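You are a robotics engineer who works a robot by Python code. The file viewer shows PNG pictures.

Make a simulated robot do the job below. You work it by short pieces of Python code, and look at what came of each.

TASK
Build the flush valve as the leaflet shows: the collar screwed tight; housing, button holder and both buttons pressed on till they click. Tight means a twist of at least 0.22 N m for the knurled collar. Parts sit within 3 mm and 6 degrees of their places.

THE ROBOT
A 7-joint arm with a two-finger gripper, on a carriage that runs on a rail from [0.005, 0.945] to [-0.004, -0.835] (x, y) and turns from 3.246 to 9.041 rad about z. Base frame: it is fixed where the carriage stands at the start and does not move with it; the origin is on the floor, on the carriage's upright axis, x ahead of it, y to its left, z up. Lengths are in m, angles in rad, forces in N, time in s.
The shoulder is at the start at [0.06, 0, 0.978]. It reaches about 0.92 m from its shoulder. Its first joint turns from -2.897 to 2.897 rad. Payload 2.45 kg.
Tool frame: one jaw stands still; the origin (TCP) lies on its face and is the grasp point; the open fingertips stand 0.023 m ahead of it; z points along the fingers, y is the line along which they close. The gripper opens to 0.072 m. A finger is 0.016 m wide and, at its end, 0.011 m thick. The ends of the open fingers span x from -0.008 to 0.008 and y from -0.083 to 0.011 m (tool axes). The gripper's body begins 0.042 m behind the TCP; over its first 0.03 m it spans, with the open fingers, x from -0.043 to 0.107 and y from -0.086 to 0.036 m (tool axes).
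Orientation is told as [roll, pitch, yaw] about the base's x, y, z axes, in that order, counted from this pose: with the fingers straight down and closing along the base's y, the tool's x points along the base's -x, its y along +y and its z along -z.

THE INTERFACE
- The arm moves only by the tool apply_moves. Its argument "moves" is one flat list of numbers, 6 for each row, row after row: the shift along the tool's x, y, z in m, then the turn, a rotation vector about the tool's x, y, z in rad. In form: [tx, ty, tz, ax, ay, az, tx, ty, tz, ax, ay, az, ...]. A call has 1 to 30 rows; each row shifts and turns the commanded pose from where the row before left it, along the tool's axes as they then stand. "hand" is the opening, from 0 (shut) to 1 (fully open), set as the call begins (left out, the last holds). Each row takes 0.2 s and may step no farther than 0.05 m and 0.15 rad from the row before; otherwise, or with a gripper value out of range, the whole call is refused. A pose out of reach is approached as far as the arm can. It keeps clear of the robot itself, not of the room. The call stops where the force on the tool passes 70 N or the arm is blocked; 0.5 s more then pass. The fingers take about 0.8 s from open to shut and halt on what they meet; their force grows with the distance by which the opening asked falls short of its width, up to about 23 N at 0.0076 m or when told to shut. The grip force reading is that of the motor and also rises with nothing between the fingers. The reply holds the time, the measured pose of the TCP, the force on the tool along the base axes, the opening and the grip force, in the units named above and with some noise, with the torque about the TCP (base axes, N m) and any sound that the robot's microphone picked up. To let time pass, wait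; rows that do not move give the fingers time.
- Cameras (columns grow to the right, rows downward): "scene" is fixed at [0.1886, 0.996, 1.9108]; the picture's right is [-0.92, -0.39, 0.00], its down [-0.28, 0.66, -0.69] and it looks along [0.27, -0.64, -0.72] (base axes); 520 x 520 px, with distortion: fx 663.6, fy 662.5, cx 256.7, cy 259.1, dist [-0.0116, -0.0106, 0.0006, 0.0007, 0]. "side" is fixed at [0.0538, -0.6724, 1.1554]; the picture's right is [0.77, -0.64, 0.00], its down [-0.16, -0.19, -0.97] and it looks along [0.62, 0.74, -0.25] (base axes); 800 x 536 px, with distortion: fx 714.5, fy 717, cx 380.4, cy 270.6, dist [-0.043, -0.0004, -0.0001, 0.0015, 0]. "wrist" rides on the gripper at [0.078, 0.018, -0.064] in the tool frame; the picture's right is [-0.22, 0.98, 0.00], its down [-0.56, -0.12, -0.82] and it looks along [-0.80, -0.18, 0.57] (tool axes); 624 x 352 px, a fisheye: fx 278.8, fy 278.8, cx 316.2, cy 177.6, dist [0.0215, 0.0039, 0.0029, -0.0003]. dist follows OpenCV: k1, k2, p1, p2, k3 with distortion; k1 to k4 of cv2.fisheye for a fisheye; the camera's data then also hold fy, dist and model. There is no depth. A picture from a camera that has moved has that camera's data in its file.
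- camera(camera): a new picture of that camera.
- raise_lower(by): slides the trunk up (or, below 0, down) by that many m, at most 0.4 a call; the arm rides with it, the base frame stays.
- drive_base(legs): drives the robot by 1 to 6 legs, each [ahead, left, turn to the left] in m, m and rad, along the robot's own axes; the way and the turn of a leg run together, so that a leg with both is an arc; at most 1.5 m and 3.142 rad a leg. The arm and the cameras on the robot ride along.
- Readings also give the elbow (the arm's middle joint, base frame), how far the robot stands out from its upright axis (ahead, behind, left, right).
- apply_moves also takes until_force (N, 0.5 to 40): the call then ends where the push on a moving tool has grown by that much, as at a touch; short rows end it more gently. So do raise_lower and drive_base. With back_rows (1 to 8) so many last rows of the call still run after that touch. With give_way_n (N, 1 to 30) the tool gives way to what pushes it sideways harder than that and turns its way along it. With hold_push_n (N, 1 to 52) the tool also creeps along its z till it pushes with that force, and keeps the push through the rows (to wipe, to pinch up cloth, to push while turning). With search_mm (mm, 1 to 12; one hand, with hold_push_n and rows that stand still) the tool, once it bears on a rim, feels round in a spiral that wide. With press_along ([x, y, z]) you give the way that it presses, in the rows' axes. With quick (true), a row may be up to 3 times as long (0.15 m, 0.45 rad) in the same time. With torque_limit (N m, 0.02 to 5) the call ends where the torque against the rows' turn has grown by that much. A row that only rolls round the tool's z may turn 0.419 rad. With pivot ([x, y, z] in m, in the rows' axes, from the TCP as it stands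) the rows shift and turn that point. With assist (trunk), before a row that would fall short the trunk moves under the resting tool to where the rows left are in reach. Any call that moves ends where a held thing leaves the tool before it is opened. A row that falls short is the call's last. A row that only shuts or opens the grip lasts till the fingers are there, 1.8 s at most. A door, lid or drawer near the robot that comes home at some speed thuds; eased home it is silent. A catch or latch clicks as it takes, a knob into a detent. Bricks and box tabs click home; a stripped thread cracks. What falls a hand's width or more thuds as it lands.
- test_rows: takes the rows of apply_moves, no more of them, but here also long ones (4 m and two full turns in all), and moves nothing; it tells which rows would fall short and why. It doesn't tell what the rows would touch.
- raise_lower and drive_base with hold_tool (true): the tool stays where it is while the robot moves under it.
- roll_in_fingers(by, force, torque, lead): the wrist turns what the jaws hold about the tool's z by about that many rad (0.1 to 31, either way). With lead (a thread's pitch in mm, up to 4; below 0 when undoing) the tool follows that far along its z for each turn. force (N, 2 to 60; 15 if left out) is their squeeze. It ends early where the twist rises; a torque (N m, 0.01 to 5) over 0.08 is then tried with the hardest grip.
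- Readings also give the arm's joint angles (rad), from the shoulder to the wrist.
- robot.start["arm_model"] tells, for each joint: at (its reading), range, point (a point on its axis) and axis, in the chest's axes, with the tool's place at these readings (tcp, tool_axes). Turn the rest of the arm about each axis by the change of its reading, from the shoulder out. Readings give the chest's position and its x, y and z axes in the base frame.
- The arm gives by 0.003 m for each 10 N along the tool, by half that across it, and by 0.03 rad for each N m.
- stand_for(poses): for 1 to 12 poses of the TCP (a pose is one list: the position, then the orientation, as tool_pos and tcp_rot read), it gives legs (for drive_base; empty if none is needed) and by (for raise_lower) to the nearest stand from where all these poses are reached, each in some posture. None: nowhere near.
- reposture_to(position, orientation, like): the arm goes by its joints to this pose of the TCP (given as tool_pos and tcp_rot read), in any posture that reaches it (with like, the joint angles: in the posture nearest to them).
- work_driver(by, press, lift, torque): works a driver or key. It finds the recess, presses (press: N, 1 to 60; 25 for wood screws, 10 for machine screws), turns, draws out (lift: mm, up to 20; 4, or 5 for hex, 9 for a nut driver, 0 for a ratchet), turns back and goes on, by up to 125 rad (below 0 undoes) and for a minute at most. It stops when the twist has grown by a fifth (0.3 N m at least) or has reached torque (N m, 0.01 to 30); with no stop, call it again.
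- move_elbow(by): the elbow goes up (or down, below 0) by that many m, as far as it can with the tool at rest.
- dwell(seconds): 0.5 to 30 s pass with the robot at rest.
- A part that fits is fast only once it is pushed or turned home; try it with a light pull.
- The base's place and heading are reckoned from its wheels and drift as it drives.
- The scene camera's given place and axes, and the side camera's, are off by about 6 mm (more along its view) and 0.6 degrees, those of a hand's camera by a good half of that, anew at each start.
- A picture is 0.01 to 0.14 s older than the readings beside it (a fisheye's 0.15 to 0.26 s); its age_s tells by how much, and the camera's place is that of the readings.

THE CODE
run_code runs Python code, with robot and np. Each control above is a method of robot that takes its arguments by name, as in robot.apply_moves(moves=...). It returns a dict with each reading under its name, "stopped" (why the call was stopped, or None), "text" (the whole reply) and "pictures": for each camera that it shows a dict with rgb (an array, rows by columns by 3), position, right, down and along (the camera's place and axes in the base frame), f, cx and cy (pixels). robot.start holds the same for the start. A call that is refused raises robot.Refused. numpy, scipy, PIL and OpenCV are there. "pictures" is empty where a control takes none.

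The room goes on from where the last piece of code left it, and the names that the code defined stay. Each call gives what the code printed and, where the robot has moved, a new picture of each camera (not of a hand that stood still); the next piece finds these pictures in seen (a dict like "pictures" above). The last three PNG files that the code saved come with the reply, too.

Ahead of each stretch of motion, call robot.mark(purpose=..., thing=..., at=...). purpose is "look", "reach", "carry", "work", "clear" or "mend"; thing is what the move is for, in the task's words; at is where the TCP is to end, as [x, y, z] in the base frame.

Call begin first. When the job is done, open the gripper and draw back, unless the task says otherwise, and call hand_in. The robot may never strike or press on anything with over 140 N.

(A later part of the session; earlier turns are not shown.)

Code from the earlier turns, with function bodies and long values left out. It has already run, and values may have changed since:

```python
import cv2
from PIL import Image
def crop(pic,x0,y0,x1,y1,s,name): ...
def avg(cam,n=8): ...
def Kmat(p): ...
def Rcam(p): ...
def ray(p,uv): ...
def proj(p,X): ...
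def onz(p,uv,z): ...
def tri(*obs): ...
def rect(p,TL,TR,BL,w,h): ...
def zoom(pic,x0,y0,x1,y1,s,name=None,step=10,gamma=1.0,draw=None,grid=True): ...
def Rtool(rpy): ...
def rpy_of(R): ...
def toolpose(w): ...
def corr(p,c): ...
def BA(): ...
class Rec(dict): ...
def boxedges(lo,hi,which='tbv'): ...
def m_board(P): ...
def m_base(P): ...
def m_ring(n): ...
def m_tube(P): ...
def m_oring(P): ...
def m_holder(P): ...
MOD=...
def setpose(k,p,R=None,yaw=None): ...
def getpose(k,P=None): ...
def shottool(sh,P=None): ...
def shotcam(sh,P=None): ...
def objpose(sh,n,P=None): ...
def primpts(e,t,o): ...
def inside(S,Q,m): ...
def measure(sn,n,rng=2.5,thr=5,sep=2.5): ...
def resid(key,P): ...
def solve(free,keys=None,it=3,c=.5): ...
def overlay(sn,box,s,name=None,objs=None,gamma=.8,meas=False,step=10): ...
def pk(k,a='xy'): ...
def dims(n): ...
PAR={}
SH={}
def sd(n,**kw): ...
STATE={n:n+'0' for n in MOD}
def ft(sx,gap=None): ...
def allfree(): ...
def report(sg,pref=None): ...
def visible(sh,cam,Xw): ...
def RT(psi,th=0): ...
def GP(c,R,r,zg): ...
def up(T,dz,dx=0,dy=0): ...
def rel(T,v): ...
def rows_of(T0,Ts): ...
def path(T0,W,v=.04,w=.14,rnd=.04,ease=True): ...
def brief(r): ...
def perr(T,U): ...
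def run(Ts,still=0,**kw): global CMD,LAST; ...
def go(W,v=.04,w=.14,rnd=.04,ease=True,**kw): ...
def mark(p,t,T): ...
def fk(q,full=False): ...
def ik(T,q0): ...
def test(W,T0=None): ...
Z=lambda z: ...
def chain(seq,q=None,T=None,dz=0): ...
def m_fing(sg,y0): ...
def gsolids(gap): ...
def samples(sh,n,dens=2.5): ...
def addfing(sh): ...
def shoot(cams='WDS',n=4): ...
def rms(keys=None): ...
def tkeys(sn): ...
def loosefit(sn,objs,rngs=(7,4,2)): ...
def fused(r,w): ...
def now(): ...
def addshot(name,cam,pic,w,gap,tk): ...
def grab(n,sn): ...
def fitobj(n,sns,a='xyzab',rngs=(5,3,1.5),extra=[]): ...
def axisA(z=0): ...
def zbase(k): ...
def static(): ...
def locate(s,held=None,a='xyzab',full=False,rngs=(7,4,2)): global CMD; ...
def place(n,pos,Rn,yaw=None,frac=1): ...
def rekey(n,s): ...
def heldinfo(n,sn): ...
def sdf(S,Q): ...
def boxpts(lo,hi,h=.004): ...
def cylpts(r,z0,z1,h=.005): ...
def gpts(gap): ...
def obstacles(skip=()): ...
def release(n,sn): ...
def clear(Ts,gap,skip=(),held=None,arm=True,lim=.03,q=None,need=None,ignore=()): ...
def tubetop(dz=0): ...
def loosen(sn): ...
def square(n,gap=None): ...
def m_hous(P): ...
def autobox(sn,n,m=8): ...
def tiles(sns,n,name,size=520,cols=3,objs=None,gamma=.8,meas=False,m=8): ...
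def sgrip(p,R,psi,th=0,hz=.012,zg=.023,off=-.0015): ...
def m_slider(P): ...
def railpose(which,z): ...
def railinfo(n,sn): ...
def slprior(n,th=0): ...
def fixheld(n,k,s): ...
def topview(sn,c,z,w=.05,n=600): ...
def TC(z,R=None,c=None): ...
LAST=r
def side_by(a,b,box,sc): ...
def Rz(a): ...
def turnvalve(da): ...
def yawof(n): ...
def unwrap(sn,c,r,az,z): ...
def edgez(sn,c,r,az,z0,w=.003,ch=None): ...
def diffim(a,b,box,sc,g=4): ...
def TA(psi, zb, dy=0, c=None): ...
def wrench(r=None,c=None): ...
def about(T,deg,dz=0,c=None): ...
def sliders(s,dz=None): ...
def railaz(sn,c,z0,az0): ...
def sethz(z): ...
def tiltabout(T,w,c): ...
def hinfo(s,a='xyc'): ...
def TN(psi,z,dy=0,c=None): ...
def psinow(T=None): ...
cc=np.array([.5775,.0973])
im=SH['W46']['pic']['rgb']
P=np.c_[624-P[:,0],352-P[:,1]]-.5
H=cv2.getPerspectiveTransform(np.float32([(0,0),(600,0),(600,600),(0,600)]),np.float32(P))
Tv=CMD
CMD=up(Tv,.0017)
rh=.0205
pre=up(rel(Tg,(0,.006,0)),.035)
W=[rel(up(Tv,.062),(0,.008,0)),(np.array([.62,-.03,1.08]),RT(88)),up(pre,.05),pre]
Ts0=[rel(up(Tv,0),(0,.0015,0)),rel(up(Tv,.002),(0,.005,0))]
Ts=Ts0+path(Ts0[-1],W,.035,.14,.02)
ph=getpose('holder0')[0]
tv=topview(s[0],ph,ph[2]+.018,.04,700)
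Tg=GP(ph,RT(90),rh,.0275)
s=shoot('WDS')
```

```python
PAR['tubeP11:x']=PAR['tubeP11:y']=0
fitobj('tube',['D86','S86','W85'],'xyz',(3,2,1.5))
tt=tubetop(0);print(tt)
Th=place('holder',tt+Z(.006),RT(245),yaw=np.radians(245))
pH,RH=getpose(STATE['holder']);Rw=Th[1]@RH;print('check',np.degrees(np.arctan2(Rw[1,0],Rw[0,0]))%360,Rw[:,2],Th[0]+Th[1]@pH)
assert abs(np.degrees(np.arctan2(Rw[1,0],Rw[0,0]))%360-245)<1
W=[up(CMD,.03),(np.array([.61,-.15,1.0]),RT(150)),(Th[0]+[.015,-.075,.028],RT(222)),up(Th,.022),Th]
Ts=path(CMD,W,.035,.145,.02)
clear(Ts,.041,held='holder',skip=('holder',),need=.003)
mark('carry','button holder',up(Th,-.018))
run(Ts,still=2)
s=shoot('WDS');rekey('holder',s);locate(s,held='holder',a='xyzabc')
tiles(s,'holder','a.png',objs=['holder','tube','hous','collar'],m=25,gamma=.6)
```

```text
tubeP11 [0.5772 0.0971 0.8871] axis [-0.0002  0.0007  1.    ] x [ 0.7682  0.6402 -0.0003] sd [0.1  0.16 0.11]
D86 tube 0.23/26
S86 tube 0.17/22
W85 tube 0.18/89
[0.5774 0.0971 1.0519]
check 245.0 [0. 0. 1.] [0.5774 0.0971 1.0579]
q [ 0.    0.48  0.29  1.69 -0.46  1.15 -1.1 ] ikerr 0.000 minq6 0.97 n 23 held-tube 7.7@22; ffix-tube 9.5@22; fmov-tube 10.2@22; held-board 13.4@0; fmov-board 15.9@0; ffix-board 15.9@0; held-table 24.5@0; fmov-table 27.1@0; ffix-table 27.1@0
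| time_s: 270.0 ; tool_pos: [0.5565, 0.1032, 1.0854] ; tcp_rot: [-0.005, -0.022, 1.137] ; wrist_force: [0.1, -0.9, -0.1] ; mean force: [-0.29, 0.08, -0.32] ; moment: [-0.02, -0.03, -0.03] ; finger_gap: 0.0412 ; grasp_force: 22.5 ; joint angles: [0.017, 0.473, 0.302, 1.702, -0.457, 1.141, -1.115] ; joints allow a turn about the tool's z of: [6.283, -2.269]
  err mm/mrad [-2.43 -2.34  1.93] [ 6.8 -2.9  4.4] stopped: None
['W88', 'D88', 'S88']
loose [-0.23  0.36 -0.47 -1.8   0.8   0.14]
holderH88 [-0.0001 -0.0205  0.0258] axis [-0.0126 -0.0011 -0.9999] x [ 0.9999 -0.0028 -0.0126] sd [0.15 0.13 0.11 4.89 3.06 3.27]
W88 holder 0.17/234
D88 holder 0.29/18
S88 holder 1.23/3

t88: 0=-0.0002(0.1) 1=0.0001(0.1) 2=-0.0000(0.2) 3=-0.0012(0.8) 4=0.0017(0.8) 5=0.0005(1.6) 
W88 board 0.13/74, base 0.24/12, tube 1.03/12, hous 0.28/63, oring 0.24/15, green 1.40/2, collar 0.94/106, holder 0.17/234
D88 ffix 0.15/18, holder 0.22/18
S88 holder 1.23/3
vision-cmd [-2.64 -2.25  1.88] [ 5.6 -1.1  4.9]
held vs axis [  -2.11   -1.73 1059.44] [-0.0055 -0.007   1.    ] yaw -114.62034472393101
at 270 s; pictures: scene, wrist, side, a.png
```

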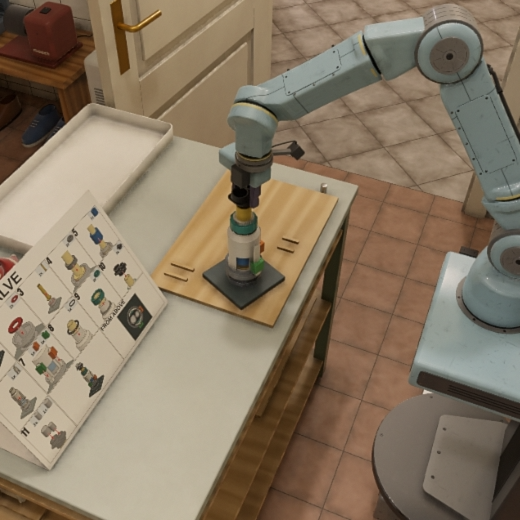

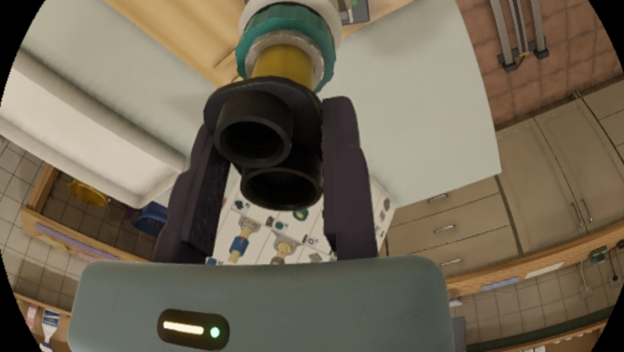

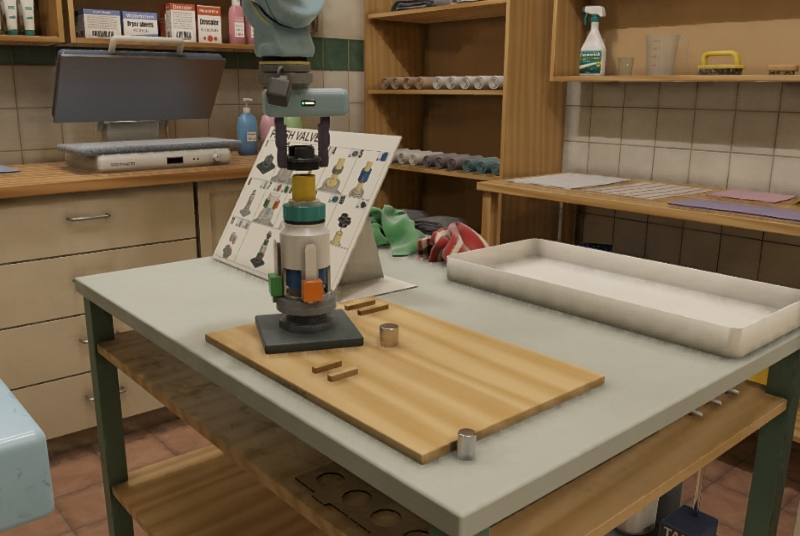

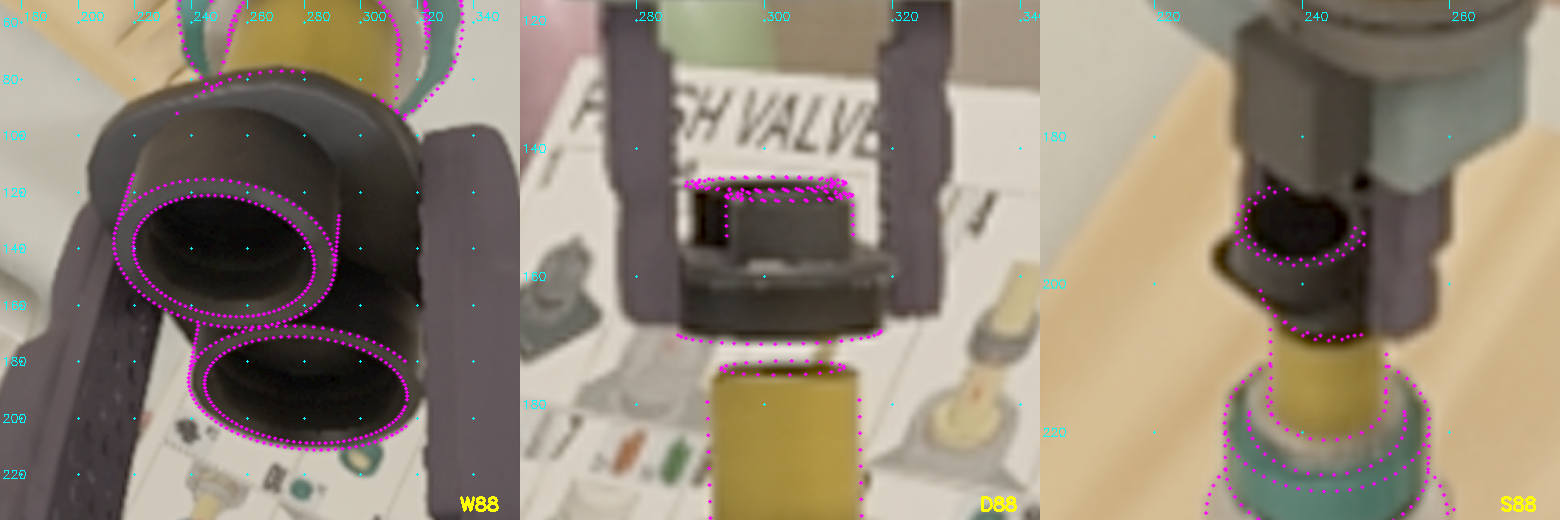

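```python
for a in 'xyzabc': PAR['holderH88:'+a]=(PAR['holderH88:'+a]+PAR['holderH87:'+a])/2
tt=np.array([.5774,.0972,1.0516])
Th=place('holder',tt+Z(.0025),RT(245),yaw=np.radians(245))
# part of the arm's lag error comes out again on reversal, so correct three quarters
Th2=(np.r_[CMD[0][:2]+.8*(Th[0][:2]-CMD[0][:2]),Th[0][2]],Th[1])
run([up(Th2,.002),Th2],still=2)
s=shoot('WDS');fixheld('holder','holderH88',s);locate(s,held='holder',a='')if False else None
rekey('holder',s);locate(s,held='holder',a='xyzabc')
tiles(s,'holder','a.png',objs=['holder','tube','hous','collar'],m=25,gamma=.6)
```

```text
| time_s: 270.9 ; tool_pos: [0.5605, 0.1028, 1.0818] ; tcp_rot: [-0.005, -0.022, 1.137] ; wrist_force: [0.6, 0.6, 0.4] ; mean force: [-0.06, 0.38, -0.56] ; moment: [0.04, -0.03, -0.01] ; finger_gap: 0.0412 ; grasp_force: 22.7 ; joint angles: [0.014, 0.485, 0.3, 1.695, -0.459, 1.136, -1.11] ; joints allow a turn about the tool's z of: [6.283, -2.269]
  err mm/mrad [ 1.98 -1.67  1.6 ] [ 4.3 -2.4  4.5] stopped: None
['W89', 'D89', 'S89']
loose [-0.64  1.75 -0.33 -1.75 -0.84 -1.61]
holderH89 [ 0.     -0.0204  0.0257] axis [-0.0141 -0.0014 -0.9999] x [ 0.9999 -0.0017 -0.0141] sd [0.15 0.14 0.11 5.09 3.06 3.43]
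W89 holder 0.16/234
D89 holder 0.31/18
S89 holder 0.13/6

t89: 0=-0.0005(0.1) 1=0.0016(0.1) 2=-0.0003(0.2) 3=-0.0007(0.8) 4=-0.0001(0.8) 5=0.0004(1.6) 
W89 board 0.21/73, base 0.23/12, tube 0.36/15, hous 0.25/66, oring 0.20/11, collar 0.84/108, holder 0.17/234
D89 ffix 0.39/18, holder 0.28/18
S89 holder 0.11/6
vision-cmd [ 1.46 -0.12  1.29] [ 3.6 -2.5  4.8]
held vs axis [   1.26   -0.24 1055.3 ] [-0.0065 -0.0061  1.    ] yaw -114.70119355574725
at 271 s; pictures: scene, wrist, side, a.png
```

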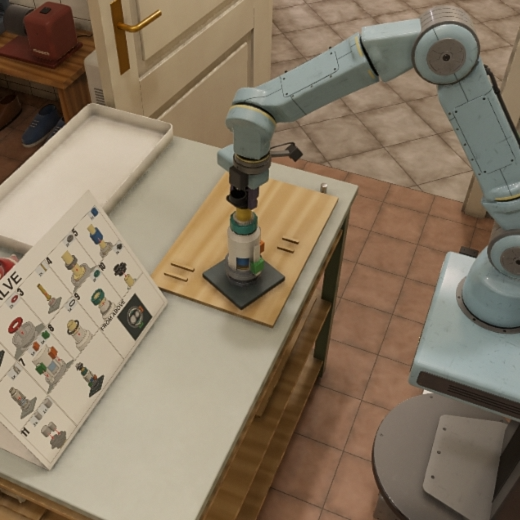

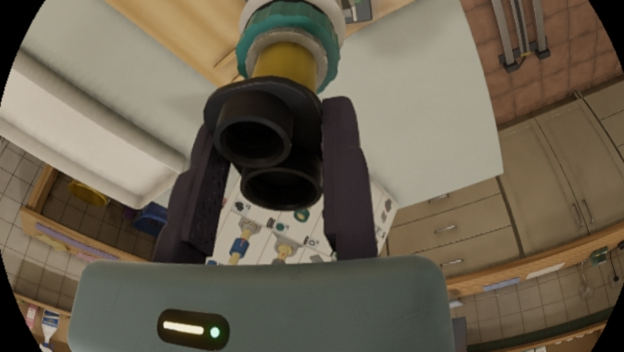

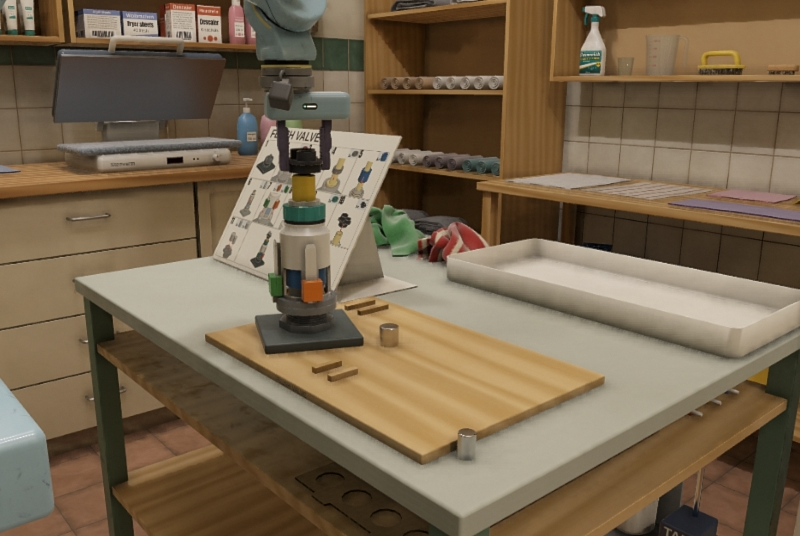

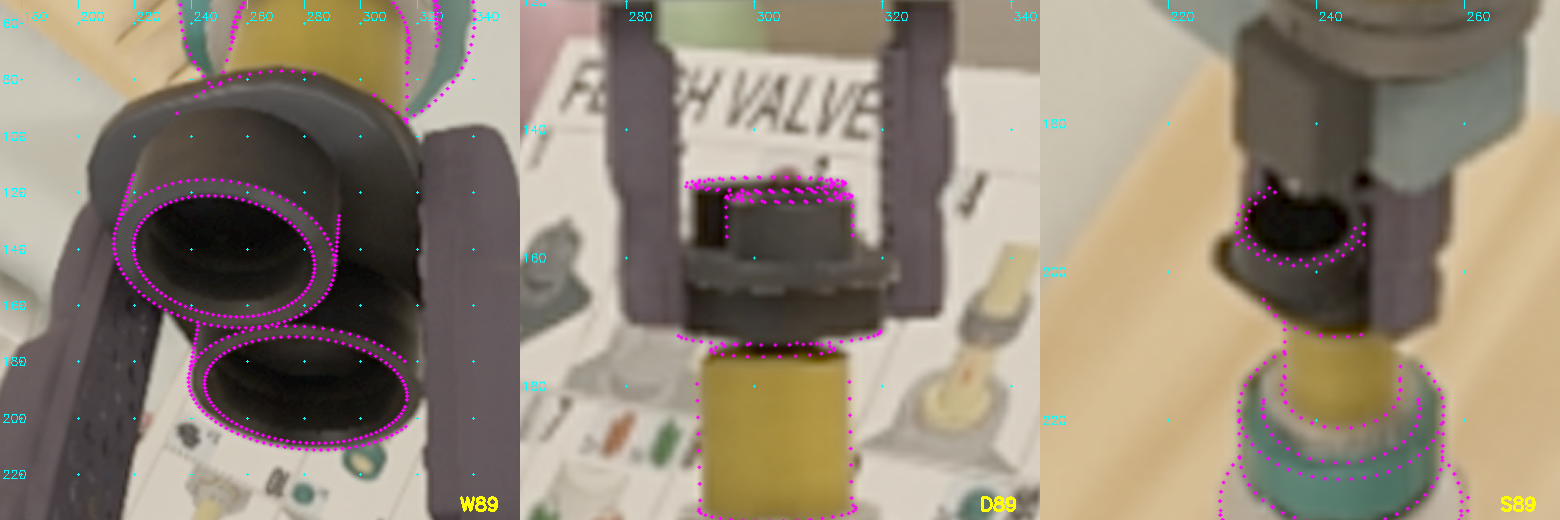

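```python
Th=place('holder',tt+[-.0002,.0002,0],RT(245),yaw=np.radians(245),frac=.8)
mark('carry','button holder',up(Th,-.011))
run([up(Th,d) for d in (.0025,.0012,0,-.0012,-.0025,-.004)],still=2,until_force=3.5);wrench()
s=shoot('WDS');rekey('holder',s);Cs=CMD;locate(s,held='holder',a='xyzabc')
tiles(s,'holder','a.png',objs=['holder','tube','hous','collar'],m=25,gamma=.6)
```

```text
| time_s: 272.7 ; tool_pos: [0.5585, 0.105, 1.0724] ; tcp_rot: [-0.002, -0.005, 1.131] ; wrist_force: [0.5, 0.3, 1.0] ; mean force: [0.45, 0.51, 1.46] ; moment: [-0.01, -0.02, 0.02] ; finger_gap: 0.0412 ; grasp_force: 22.4 ; joint angles: [0.0, 0.496, 0.291, 1.703, -0.469, 1.127, -1.086] ; joints allow a turn about the tool's z of: [6.283, -2.269]
  err mm/mrad [ 0.   -0.27 -0.64] [-4.7  1.3 -1.7] stopped: None
F [0.45 0.51 1.46] M axis [0.001 0.008 0.007]
['W90', 'D90', 'S90']
loose [-0.15  0.82  0.09 -1.56 -0.05 -1.41]
holderH90 [ 0.0004 -0.0203  0.0255] axis [-0.0177 -0.0021 -0.9998] x [ 0.9998 -0.     -0.0177] sd [0.15 0.15 0.11 5.12 3.01 3.28]
W90 holder 0.18/227
D90 holder 0.40/18
S90 holder 0.27/8

t90: 0=-0.0001(0.1) 1=0.0006(0.1) 2=0.0002(0.2) 3=-0.0007(0.8) 4=0.0004(0.7) 5=-0.0001(1.6) 
W90 board 0.15/76, base 0.24/16, tube 0.32/10, hous 0.24/70, oring 0.58/27, green 1.12/3, collar 0.79/94, holder 0.16/227
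D90 ffix 0.25/16, holder 0.25/18
S90 holder 0.20/8
vision-cmd [-0.1   0.3  -0.45] [-5.4  1.6 -1.7]
held vs axis [  -0.54    0.19 1047.32] [0.0051 0.0101 0.9999] yaw -115.186272732028
at 273 s; pictures: scene, wrist, side, a.png
```

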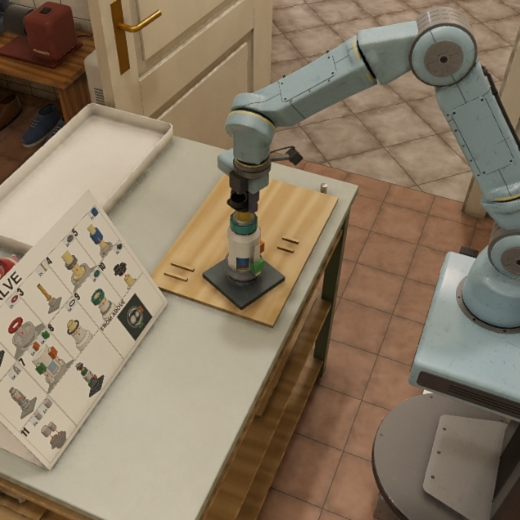

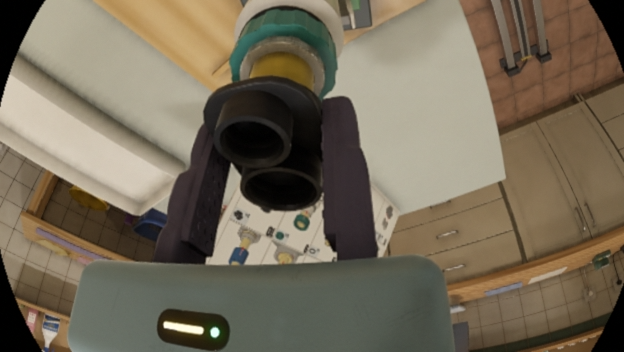

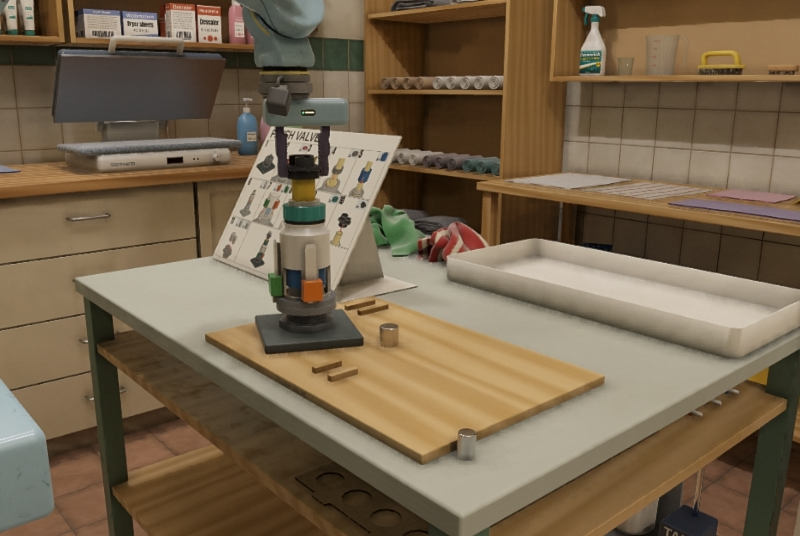

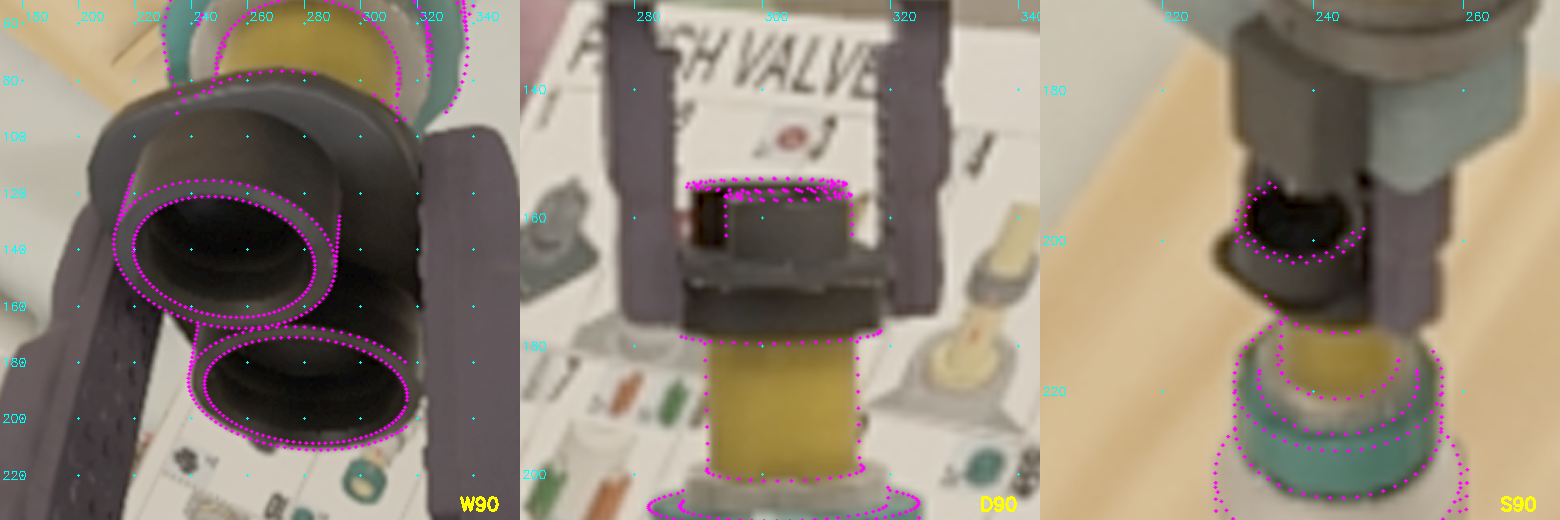

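```python
Tp=up(CMD,0,.0003,.0001)
mark('work','button holder',up(Tp,-.006))
run([up(Tp,-d) for d in np.arange(.0015,.0136,.0015)],until_force=6);wrench()
s=shoot('WDS');rekey('holder',s);Cs=CMD;locate(s,held='holder',a='xyzabc')
hinfo(s)
tiles(s,'holder','a.png',objs=['holder','tube','hous','collar'],m=25,gamma=.6)
```

```text
| time_s: 274.3 ; tool_pos: [0.5578, 0.1054, 1.0702] ; tcp_rot: [-0.002, -0.005, 1.13] ; wrist_force: [0.7, -0.9, 0.7] ; moment: [-0.02, -0.05, -0.02] ; finger_gap: 0.0412 ; grasp_force: 23.0 ; joint angles: [-0.002, 0.499, 0.29, 1.709, -0.468, 1.117, -1.08] ; joints allow a turn about the tool's z of: [6.283, -2.269] ; stopped in row 5: the force on the tool changed by as much as was asked; the commanded pose now lies on the row's line, as far along as the tool got
  err mm/mrad [-1.   -0.37 10.44] [-0.  -0.4 -0.1] stopped: stopped in row 5: the force on the tool changed by as much as was asked; the commanded pose now lies on the row's line, as far along as the tool got
F [ 0.7 -0.9  0.7] M axis [-0.014 -0.036 -0.008]
['W91', 'D91', 'S91']
loose [ 0.2   0.97 -0.5  -2.38 -0.3  -2.22]
holderH91 [ 0.0002 -0.0204  0.0256] axis [-0.016  -0.0017 -0.9999] x [ 0.9999 -0.0003 -0.016 ] sd [0.15 0.14 0.11 4.95 3.   3.22]
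W91 holder 0.16/230
D91 holder 0.30/18
S91 holder 0.35/7

t91: 0=0.0002(0.1) 1=0.0007(0.1) 2=-0.0003(0.2) 3=-0.0013(0.8) 4=0.0002(0.7) 5=-0.0004(1.5) 
W91 board 0.12/78, base 0.21/15, tube 0.63/8, hous 0.40/76, oring 0.48/30, green 0.85/4, collar 0.90/93, holder 0.15/230
D91 ffix 0.22/17, holder 0.23/18
S91 holder 0.30/7
vision-cmd [ 0.22  0.7  -0.27] [-1.3  0.2 -0.4]
held vs axis [  -0.89    0.66 1043.92] [0.0035 0.0105 0.9999] yaw -115.2030884196232
base0 [0.5774 0.0972 0.8332] axis [0. 0. 1.] x [ 0.9061 -0.423   0.    ] sd [0.13 0.15 3.48]
D91 base 0.29/133
S91 base 0.12/120
housP [0.5776 0.0973 0.8819] axis [0. 0. 1.] x [-0.9061  0.423   0.    ] sd [0.16 0.26 6.29]
D91 hous 0.20/76
S91 hous 0.17/47
hous yaw -25.02 base -25.03 window top 931.7 (home 931.8)
at 274 s; pictures: scene, wrist, side, a.png
```

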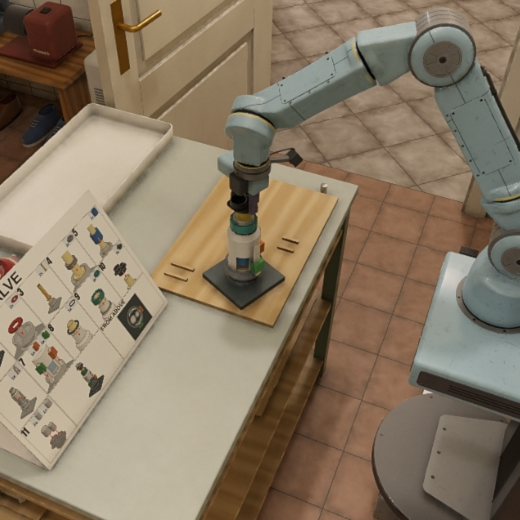

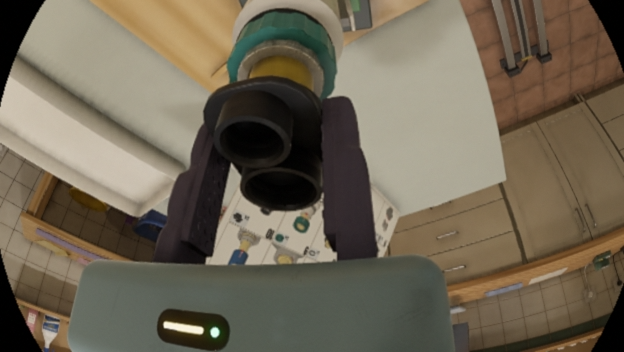

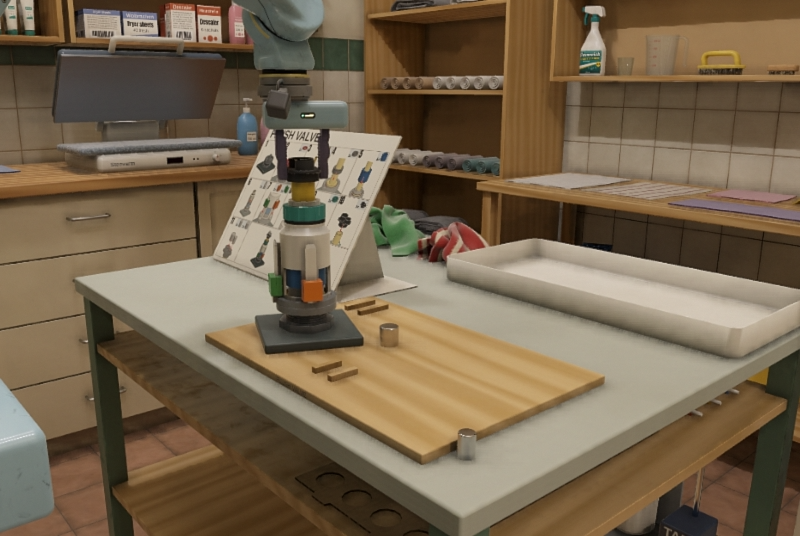

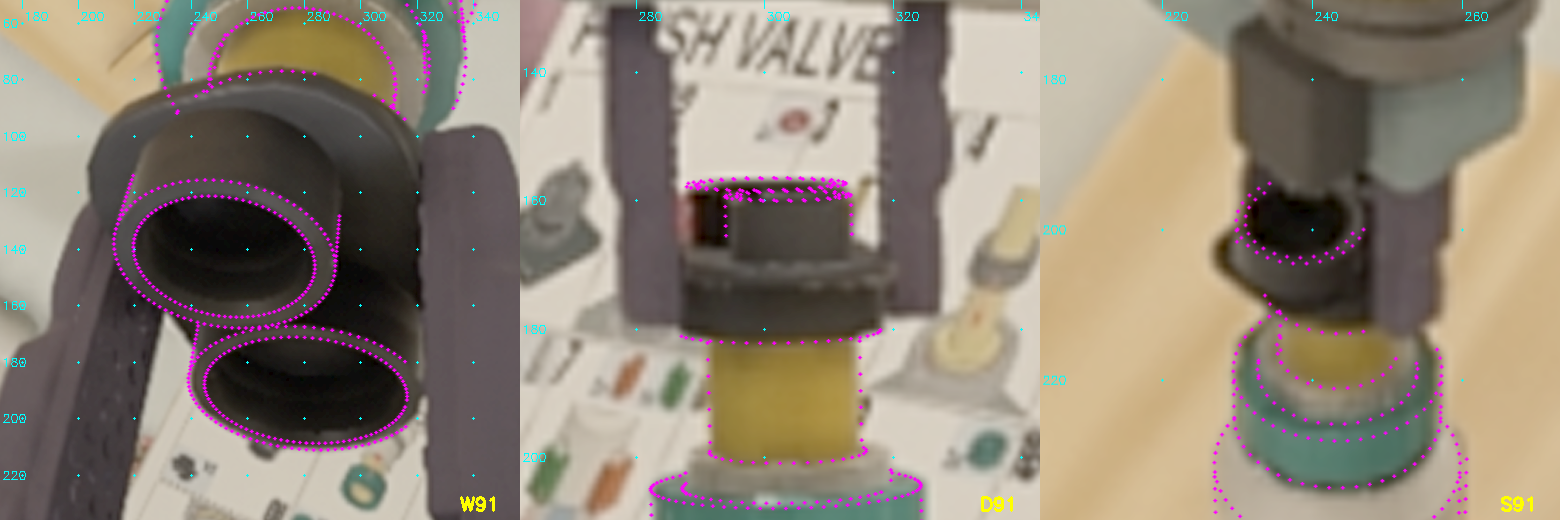

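```python
Tp=up(CMD,0,.0006,-.0004)
run([up(Tp,-d) for d in np.arange(.0015,.0121,.0015)],until_force=11);wrench()
s=shoot('WDS');rekey('holder',s);Cs=CMD;locate(s,held='holder',a='xyzabc')
hinfo(s)
tiles(s,'holder','a.png',objs=['holder','tube','hous','collar'],m=25,gamma=.6)
```

```text
| time_s: 276.4 ; tool_pos: [0.56, 0.1049, 1.0657] ; tcp_rot: [-0.007, -0.006, 1.13] ; wrist_force: [-0.3, 0.5, 0.6] ; moment: [-0.02, 0.04, 0.01] ; finger_gap: 0.0412 ; grasp_force: 23.1 ; joint angles: [-0.003, 0.504, 0.288, 1.714, -0.468, 1.1, -1.07] ; joints allow a turn about the tool's z of: [6.283, -2.269] ; heard: snap ; stopped in row 8: the force on the tool changed by as much as was asked; the commanded pose now lies on the row's line, as far along as the tool got
  err mm/mrad [ 1.06 -0.71  7.89] [ 0.3 -4.9 -0.4] stopped: stopped in row 8: the force on the tool changed by as much as was asked; the commanded pose now lies on the row's line, as far along as the tool got
F [-0.3  0.5  0.6] M axis [-0.015  0.05   0.004]
['W92', 'D92', 'S92']
loose [-0.59  0.99 -0.9  -0.72  0.47  1.13]
holderH92 [ 0.0003 -0.0203  0.0255] axis [-0.0169 -0.0012 -0.9999] x [ 0.9999 -0.0003 -0.0169] sd [0.15 0.15 0.11 5.14 3.04 3.32]
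W92 holder 0.17/227
D92 holder 0.30/18
S92 holder 0.33/6

t92: 0=-0.0006(0.1) 1=0.0007(0.1) 2=-0.0006(0.2) 3=-0.0003(0.8) 4=0.0009(0.7) 5=0.0005(1.5) 
W92 board 0.19/77, base 0.16/16, tube 0.46/5, hous 0.28/71, oring 0.93/32, green 1.00/4, collar 1.09/87, holder 0.16/227
D92 ffix 0.24/18, holder 0.19/18
S92 holder 0.31/6
vision-cmd [-0.63  0.71 -0.56] [-0.3  0.9  0.5]
held vs axis [   0.1     0.1  1039.42] [0.0001 0.0113 0.9999] yaw -115.20326606245162
base0 [0.5774 0.0972 0.8332] axis [0. 0. 1.] x [ 0.906  -0.4233  0.    ] sd [0.13 0.16 3.5 ]
D92 base 0.29/133
S92 base 0.12/120
housP [0.5776 0.0973 0.8819] axis [0. 0. 1.] x [-0.9062  0.4229  0.    ] sd [0.17 0.27 6.41]
D92 hous 0.22/76
S92 hous 0.17/45
hous yaw -25.02 base -25.04 window top 931.64 (home 931.8)
at 276 s; pictures: scene, wrist, side, a.png
```

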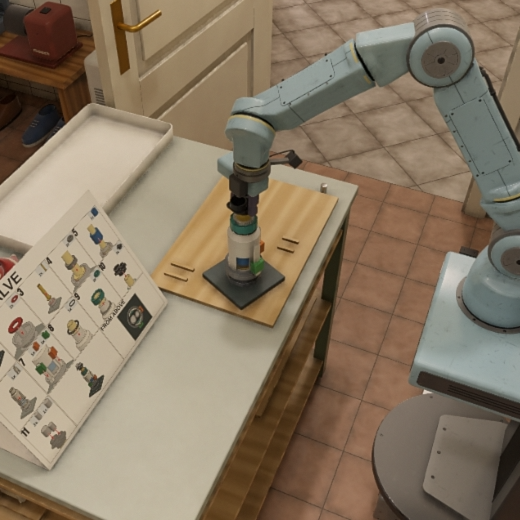

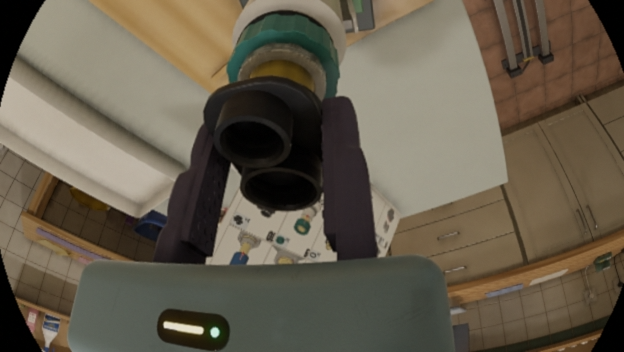

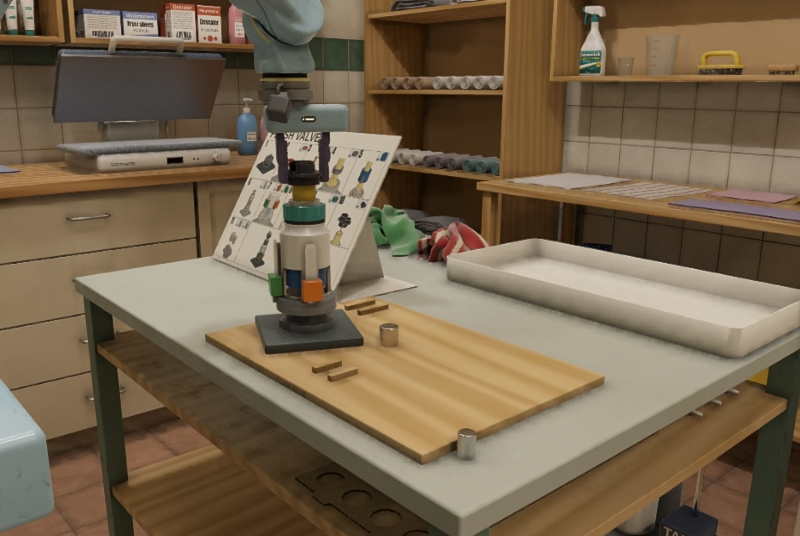

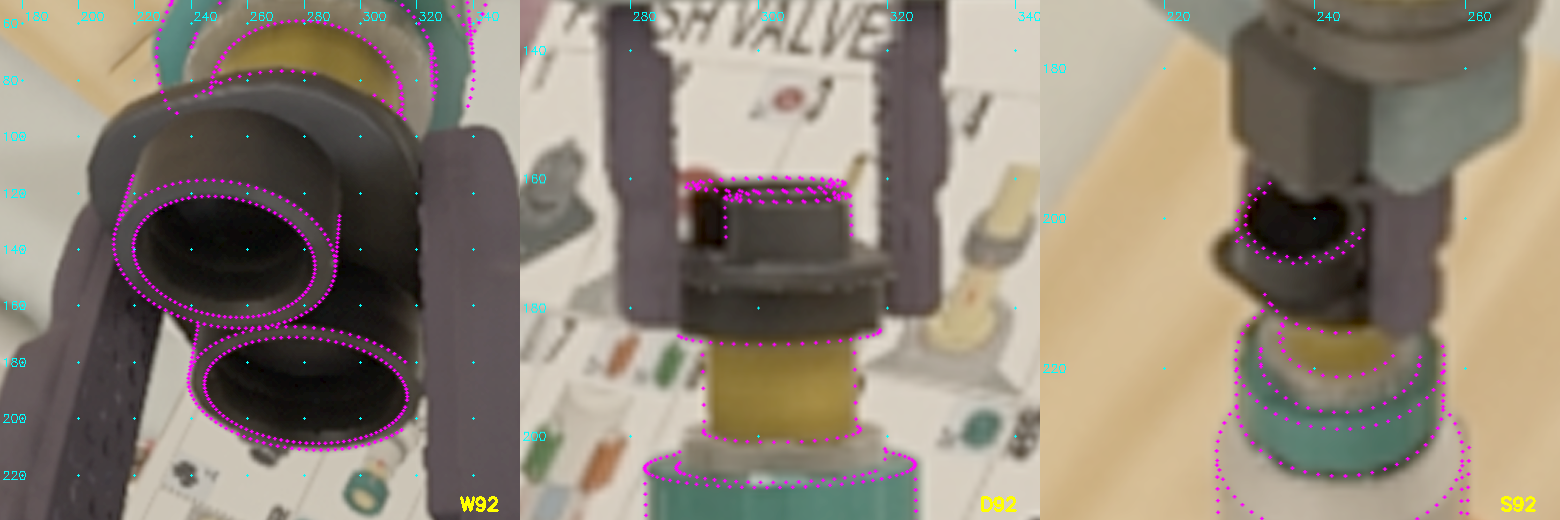

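```python
Tp=CMD
def floatz(sn): return edgez(sn,cc,.024,np.arange(200,222,1.),.9035,.006,2)
mark('work','button holder',up(Tp,.003))
run([up(Tp,.0015),up(Tp,.003)],still=2);wrench()
s=shoot('WDS');rekey('holder',s);Cs=CMD;locate(s,held='holder',a='xyzabc');CMD=Cs
hinfo(s);print(floatz('D86'),floatz('D92'),floatz(s[1]))
Image.fromarray(side_by('D92',s[1],(260,150,345,325),6)).save('a.png')
```

```text
| time_s: 277.3 ; tool_pos: [0.5601, 0.1048, 1.067] ; tcp_rot: [0.006, -0.005, 1.13] ; wrist_force: [-0.2, -0.6, -2.8] ; mean force: [-0.22, 0.24, -2.03] ; moment: [0.06, 0.03, 0.01] ; finger_gap: 0.0412 ; grasp_force: 22.5 ; joint angles: [0.003, 0.508, 0.291, 1.703, -0.466, 1.122, -1.087] ; joints allow a turn about the tool's z of: [6.283, -2.269]
  err mm/mrad [ 0.79 -1.21 -1.09] [ 4.6 11.6 -0.2] stopped: None
F [-0.22  0.24 -2.03] M axis [ 0.045 -0.005  0.007]
['W93', 'D93', 'S93']
loose [ 0.03  0.92 -0.4  -0.86  0.96 -0.07]
holderH93 [ 0.0002 -0.0204  0.0256] axis [-0.0157 -0.0016 -0.9999] x [ 0.9999 -0.0004 -0.0157] sd [0.15 0.14 0.11 5.   3.01 3.31]
W93 holder 0.16/233
D93 holder 0.13/18
S93 holder 0.53/6

t93: 0=-0.0000(0.1) 1=0.0007(0.1) 2=0.0000(0.1) 3=-0.0005(0.8) 4=0.0014(0.7) 5=-0.0000(1.5) 
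W93 board 0.09/79, base 0.22/17, tube 0.61/8, hous 0.47/72, oring 0.47/30, green 1.05/4, collar 0.86/79, holder 0.17/233
D93 ffix 0.32/17, holder 0.09/18
S93 holder 0.49/6
vision-cmd [ 0.79 -0.52 -1.07] [ 4.1 13.  -0.2]
held vs axis [   0.66   -0.19 1041.  ] [0.0127 0.006  0.9999] yaw -115.200050861961
base0 [0.5774 0.0972 0.8332] axis [0. 0. 1.] x [ 0.906  -0.4232  0.    ] sd [0.13 0.16 3.49]
D93 base 0.31/134
S93 base 0.13/120
housP [0.5775 0.0972 0.8819] axis [0. 0. 1.] x [-0.9065  0.4223  0.    ] sd [0.17 0.27 6.4 ]
D93 hous 0.20/77
S93 hous 0.20/44
hous yaw -24.98 base -25.04 window top 931.72 (home 931.8)
903.99 904.04 905.9
at 277 s; pictures: scene, wrist, side, a.png
```

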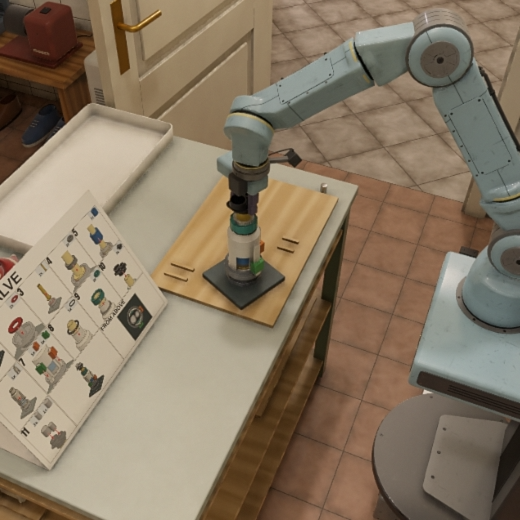

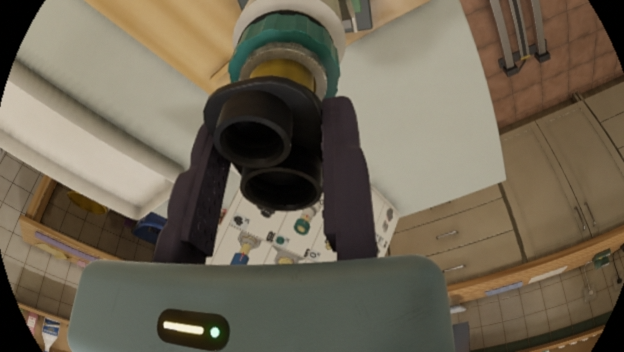

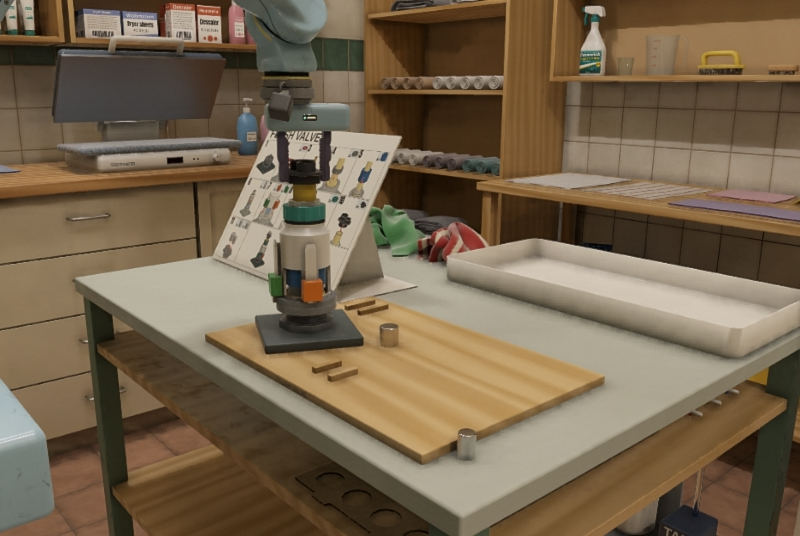

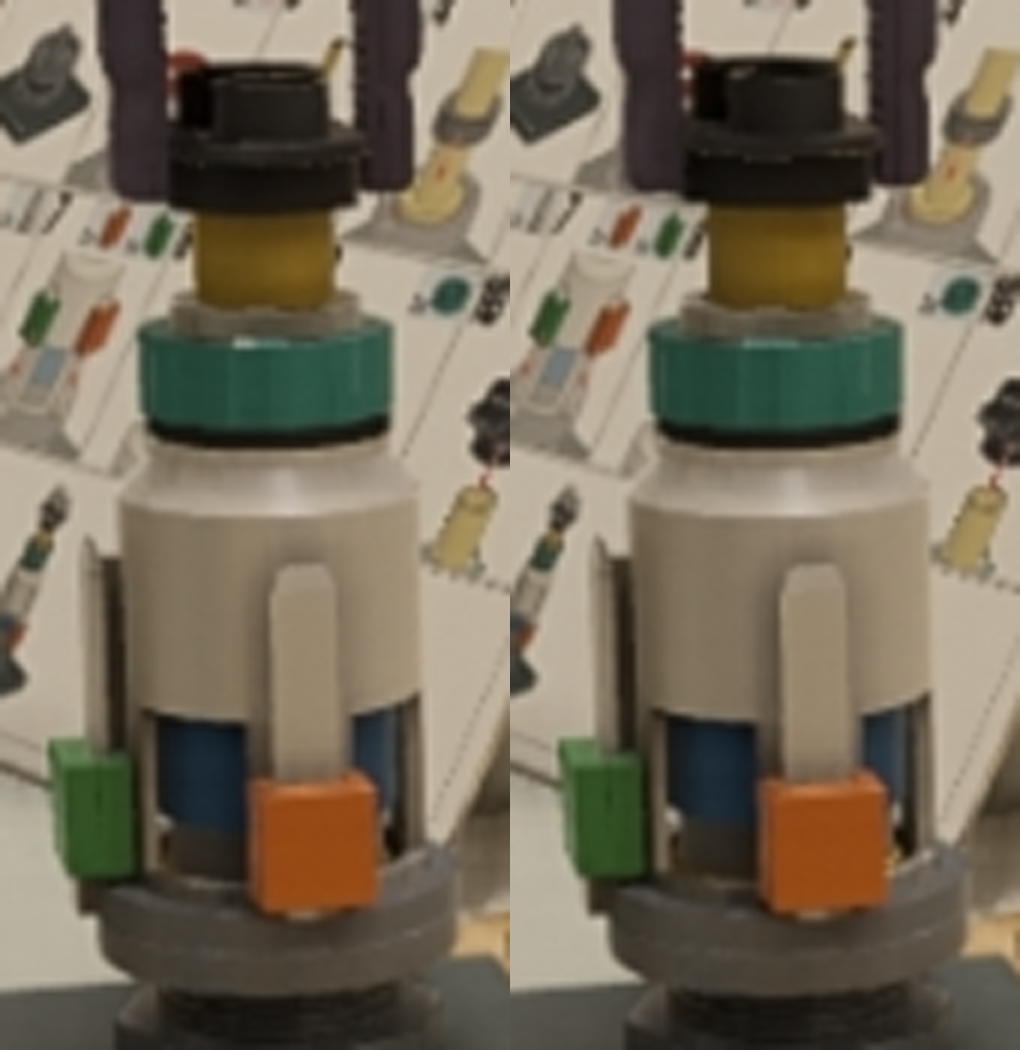

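```python
mark('work','button holder',Tp)
run([up(Tp,.001),up(Tp,-.0008)],still=2);wrench()
s=shoot('WDS');rekey('holder',s);Cs=CMD;locate(s,held='holder',a='xyzabc');Tv=CMD
print(floatz(s[1]))
release('holder',s[0]);print(STATE['holder'],yawof('holder'))
pb=getpose('bigb0')[0];rb=PAR['bigb.ro']
for psi in (245,270,290):
    Tg=GP(pb,RT(psi),rb,.041);pre=up(rel(Tg,(0,.006,0)),.03)
    print(psi);clear([up(pre,.1),up(pre,.05),pre,rel(Tg,(0,.004,0)),Tg],.045,lim=.04,skip=('bigb',))
```

```text
| time_s: 278.2 ; tool_pos: [0.5594, 0.1054, 1.0644] ; tcp_rot: [0.006, -0.005, 1.129] ; wrist_force: [0.1, 0.4, 2.8] ; mean force: [-0.52, 0.37, 1.32] ; moment: [0.0, -0.05, 0.02] ; finger_gap: 0.0412 ; grasp_force: 23.1 ; joint angles: [0.002, 0.51, 0.29, 1.707, -0.466, 1.115, -1.082] ; joints allow a turn about the tool's z of: [6.283, -2.269]
  err mm/mrad [ 0.65 -1.09  0.93] [ 4.5 10.8 -1.4] stopped: None
F [-0.52  0.37  1.32] M axis [ 0.011 -0.026  0.018]
['W94', 'D94', 'S94']
loose [-0.11  0.61 -0.05 -0.25  0.22  0.64]
holderH94 [ 0.0004 -0.0202  0.0255] axis [-0.0177 -0.0025 -0.9998] x [ 0.9998  0.0001 -0.0177] sd [0.15 0.15 0.11 5.19 3.07 3.33]
W94 holder 0.18/232
D94 holder 0.27/18
S94 holder 0.35/5

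t94: 0=-0.0002(0.1) 1=0.0004(0.1) 2=0.0002(0.2) 3=0.0001(0.8) 4=0.0004(0.7) 5=0.0002(1.5) 
W94 board 0.20/79, base 0.16/17, tube 0.62/6, hous 0.21/75, oring 1.01/31, green 1.20/4, collar 0.98/81, holder 0.17/232
D94 ffix 0.35/18, holder 0.19/18
S94 holder 0.25/5
vision-cmd [ 0.47 -0.74  1.1 ] [ 4.6 11.1 -1.2]
held vs axis [   0.22   -0.55 1039.5 ] [0.0126 0.0067 0.9999] yaw -115.28754229849753
904.2
holderP94 -115.28754229849753
245
q [ 0.13  0.92  0.21  1.59 -0.48  0.78 -1.12] ikerr 0.000 minq6 0.77 n 5 ffix-base 9.6@3; forearm-holder 13.8@3; ffix-board 18.0@3; fmov-board 18.0@3; wrist-holder 26.5@2; wrist-hous 27.7@3; ffix-table 29.1@3; fmov-table 29.1@3; wrist-collar 31.9@2; body-hous 32.5@2; wrist-oring 32.9@3; body-holder 32.9@1; forearm-tube 33.5@3; forearm-collar 34.0@3; box-hous 34.4@2; body-base 36.2@3; forearm-hous 36.3@3; body-orange 37.1@3; body-collar 38.8@1; body-oring 38.9@1; body-float 38.9@2
270
q [ 0.19  0.92  0.29  1.59 -0.58  0.79 -1.49] ikerr 0.000 minq6 0.78 n 5 ffix-base 9.7@3; ffix-board 18.0@3; fmov-board 18.0@3; forearm-holder 20.2@3; ffix-table 29.1@3; fmov-table 29.1@3; box-hous 29.7@2; box-holder 31.6@0; wrist-holder 31.9@2; wrist-hous 33.1@3; box-collar 36.0@1; box-oring 36.1@2; box-float 36.6@3; box-orange 38.0@3; wrist-collar 38.2@2; body-orange 38.3@3; wrist-oring 38.7@3; forearm-collar 38.8@3; forearm-tube 39.8@3
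290
q [ 0.24  0.94  0.35  1.59 -0.66  0.81 -1.8 ] ikerr 0.000 minq6 0.80 n 5 ffix-base 17.6@4; ffix-board 18.0@3; fmov-board 18.0@3; forearm-holder 26.0@3; ffix-table 29.1@3; fmov-table 29.1@3; box-orange 33.2@3; box-holder 37.5@0; wrist-holder 37.8@2; wrist-hous 38.5@3; box-hous 38.6@4
at 278 s; pictures: scene, wrist, side
```

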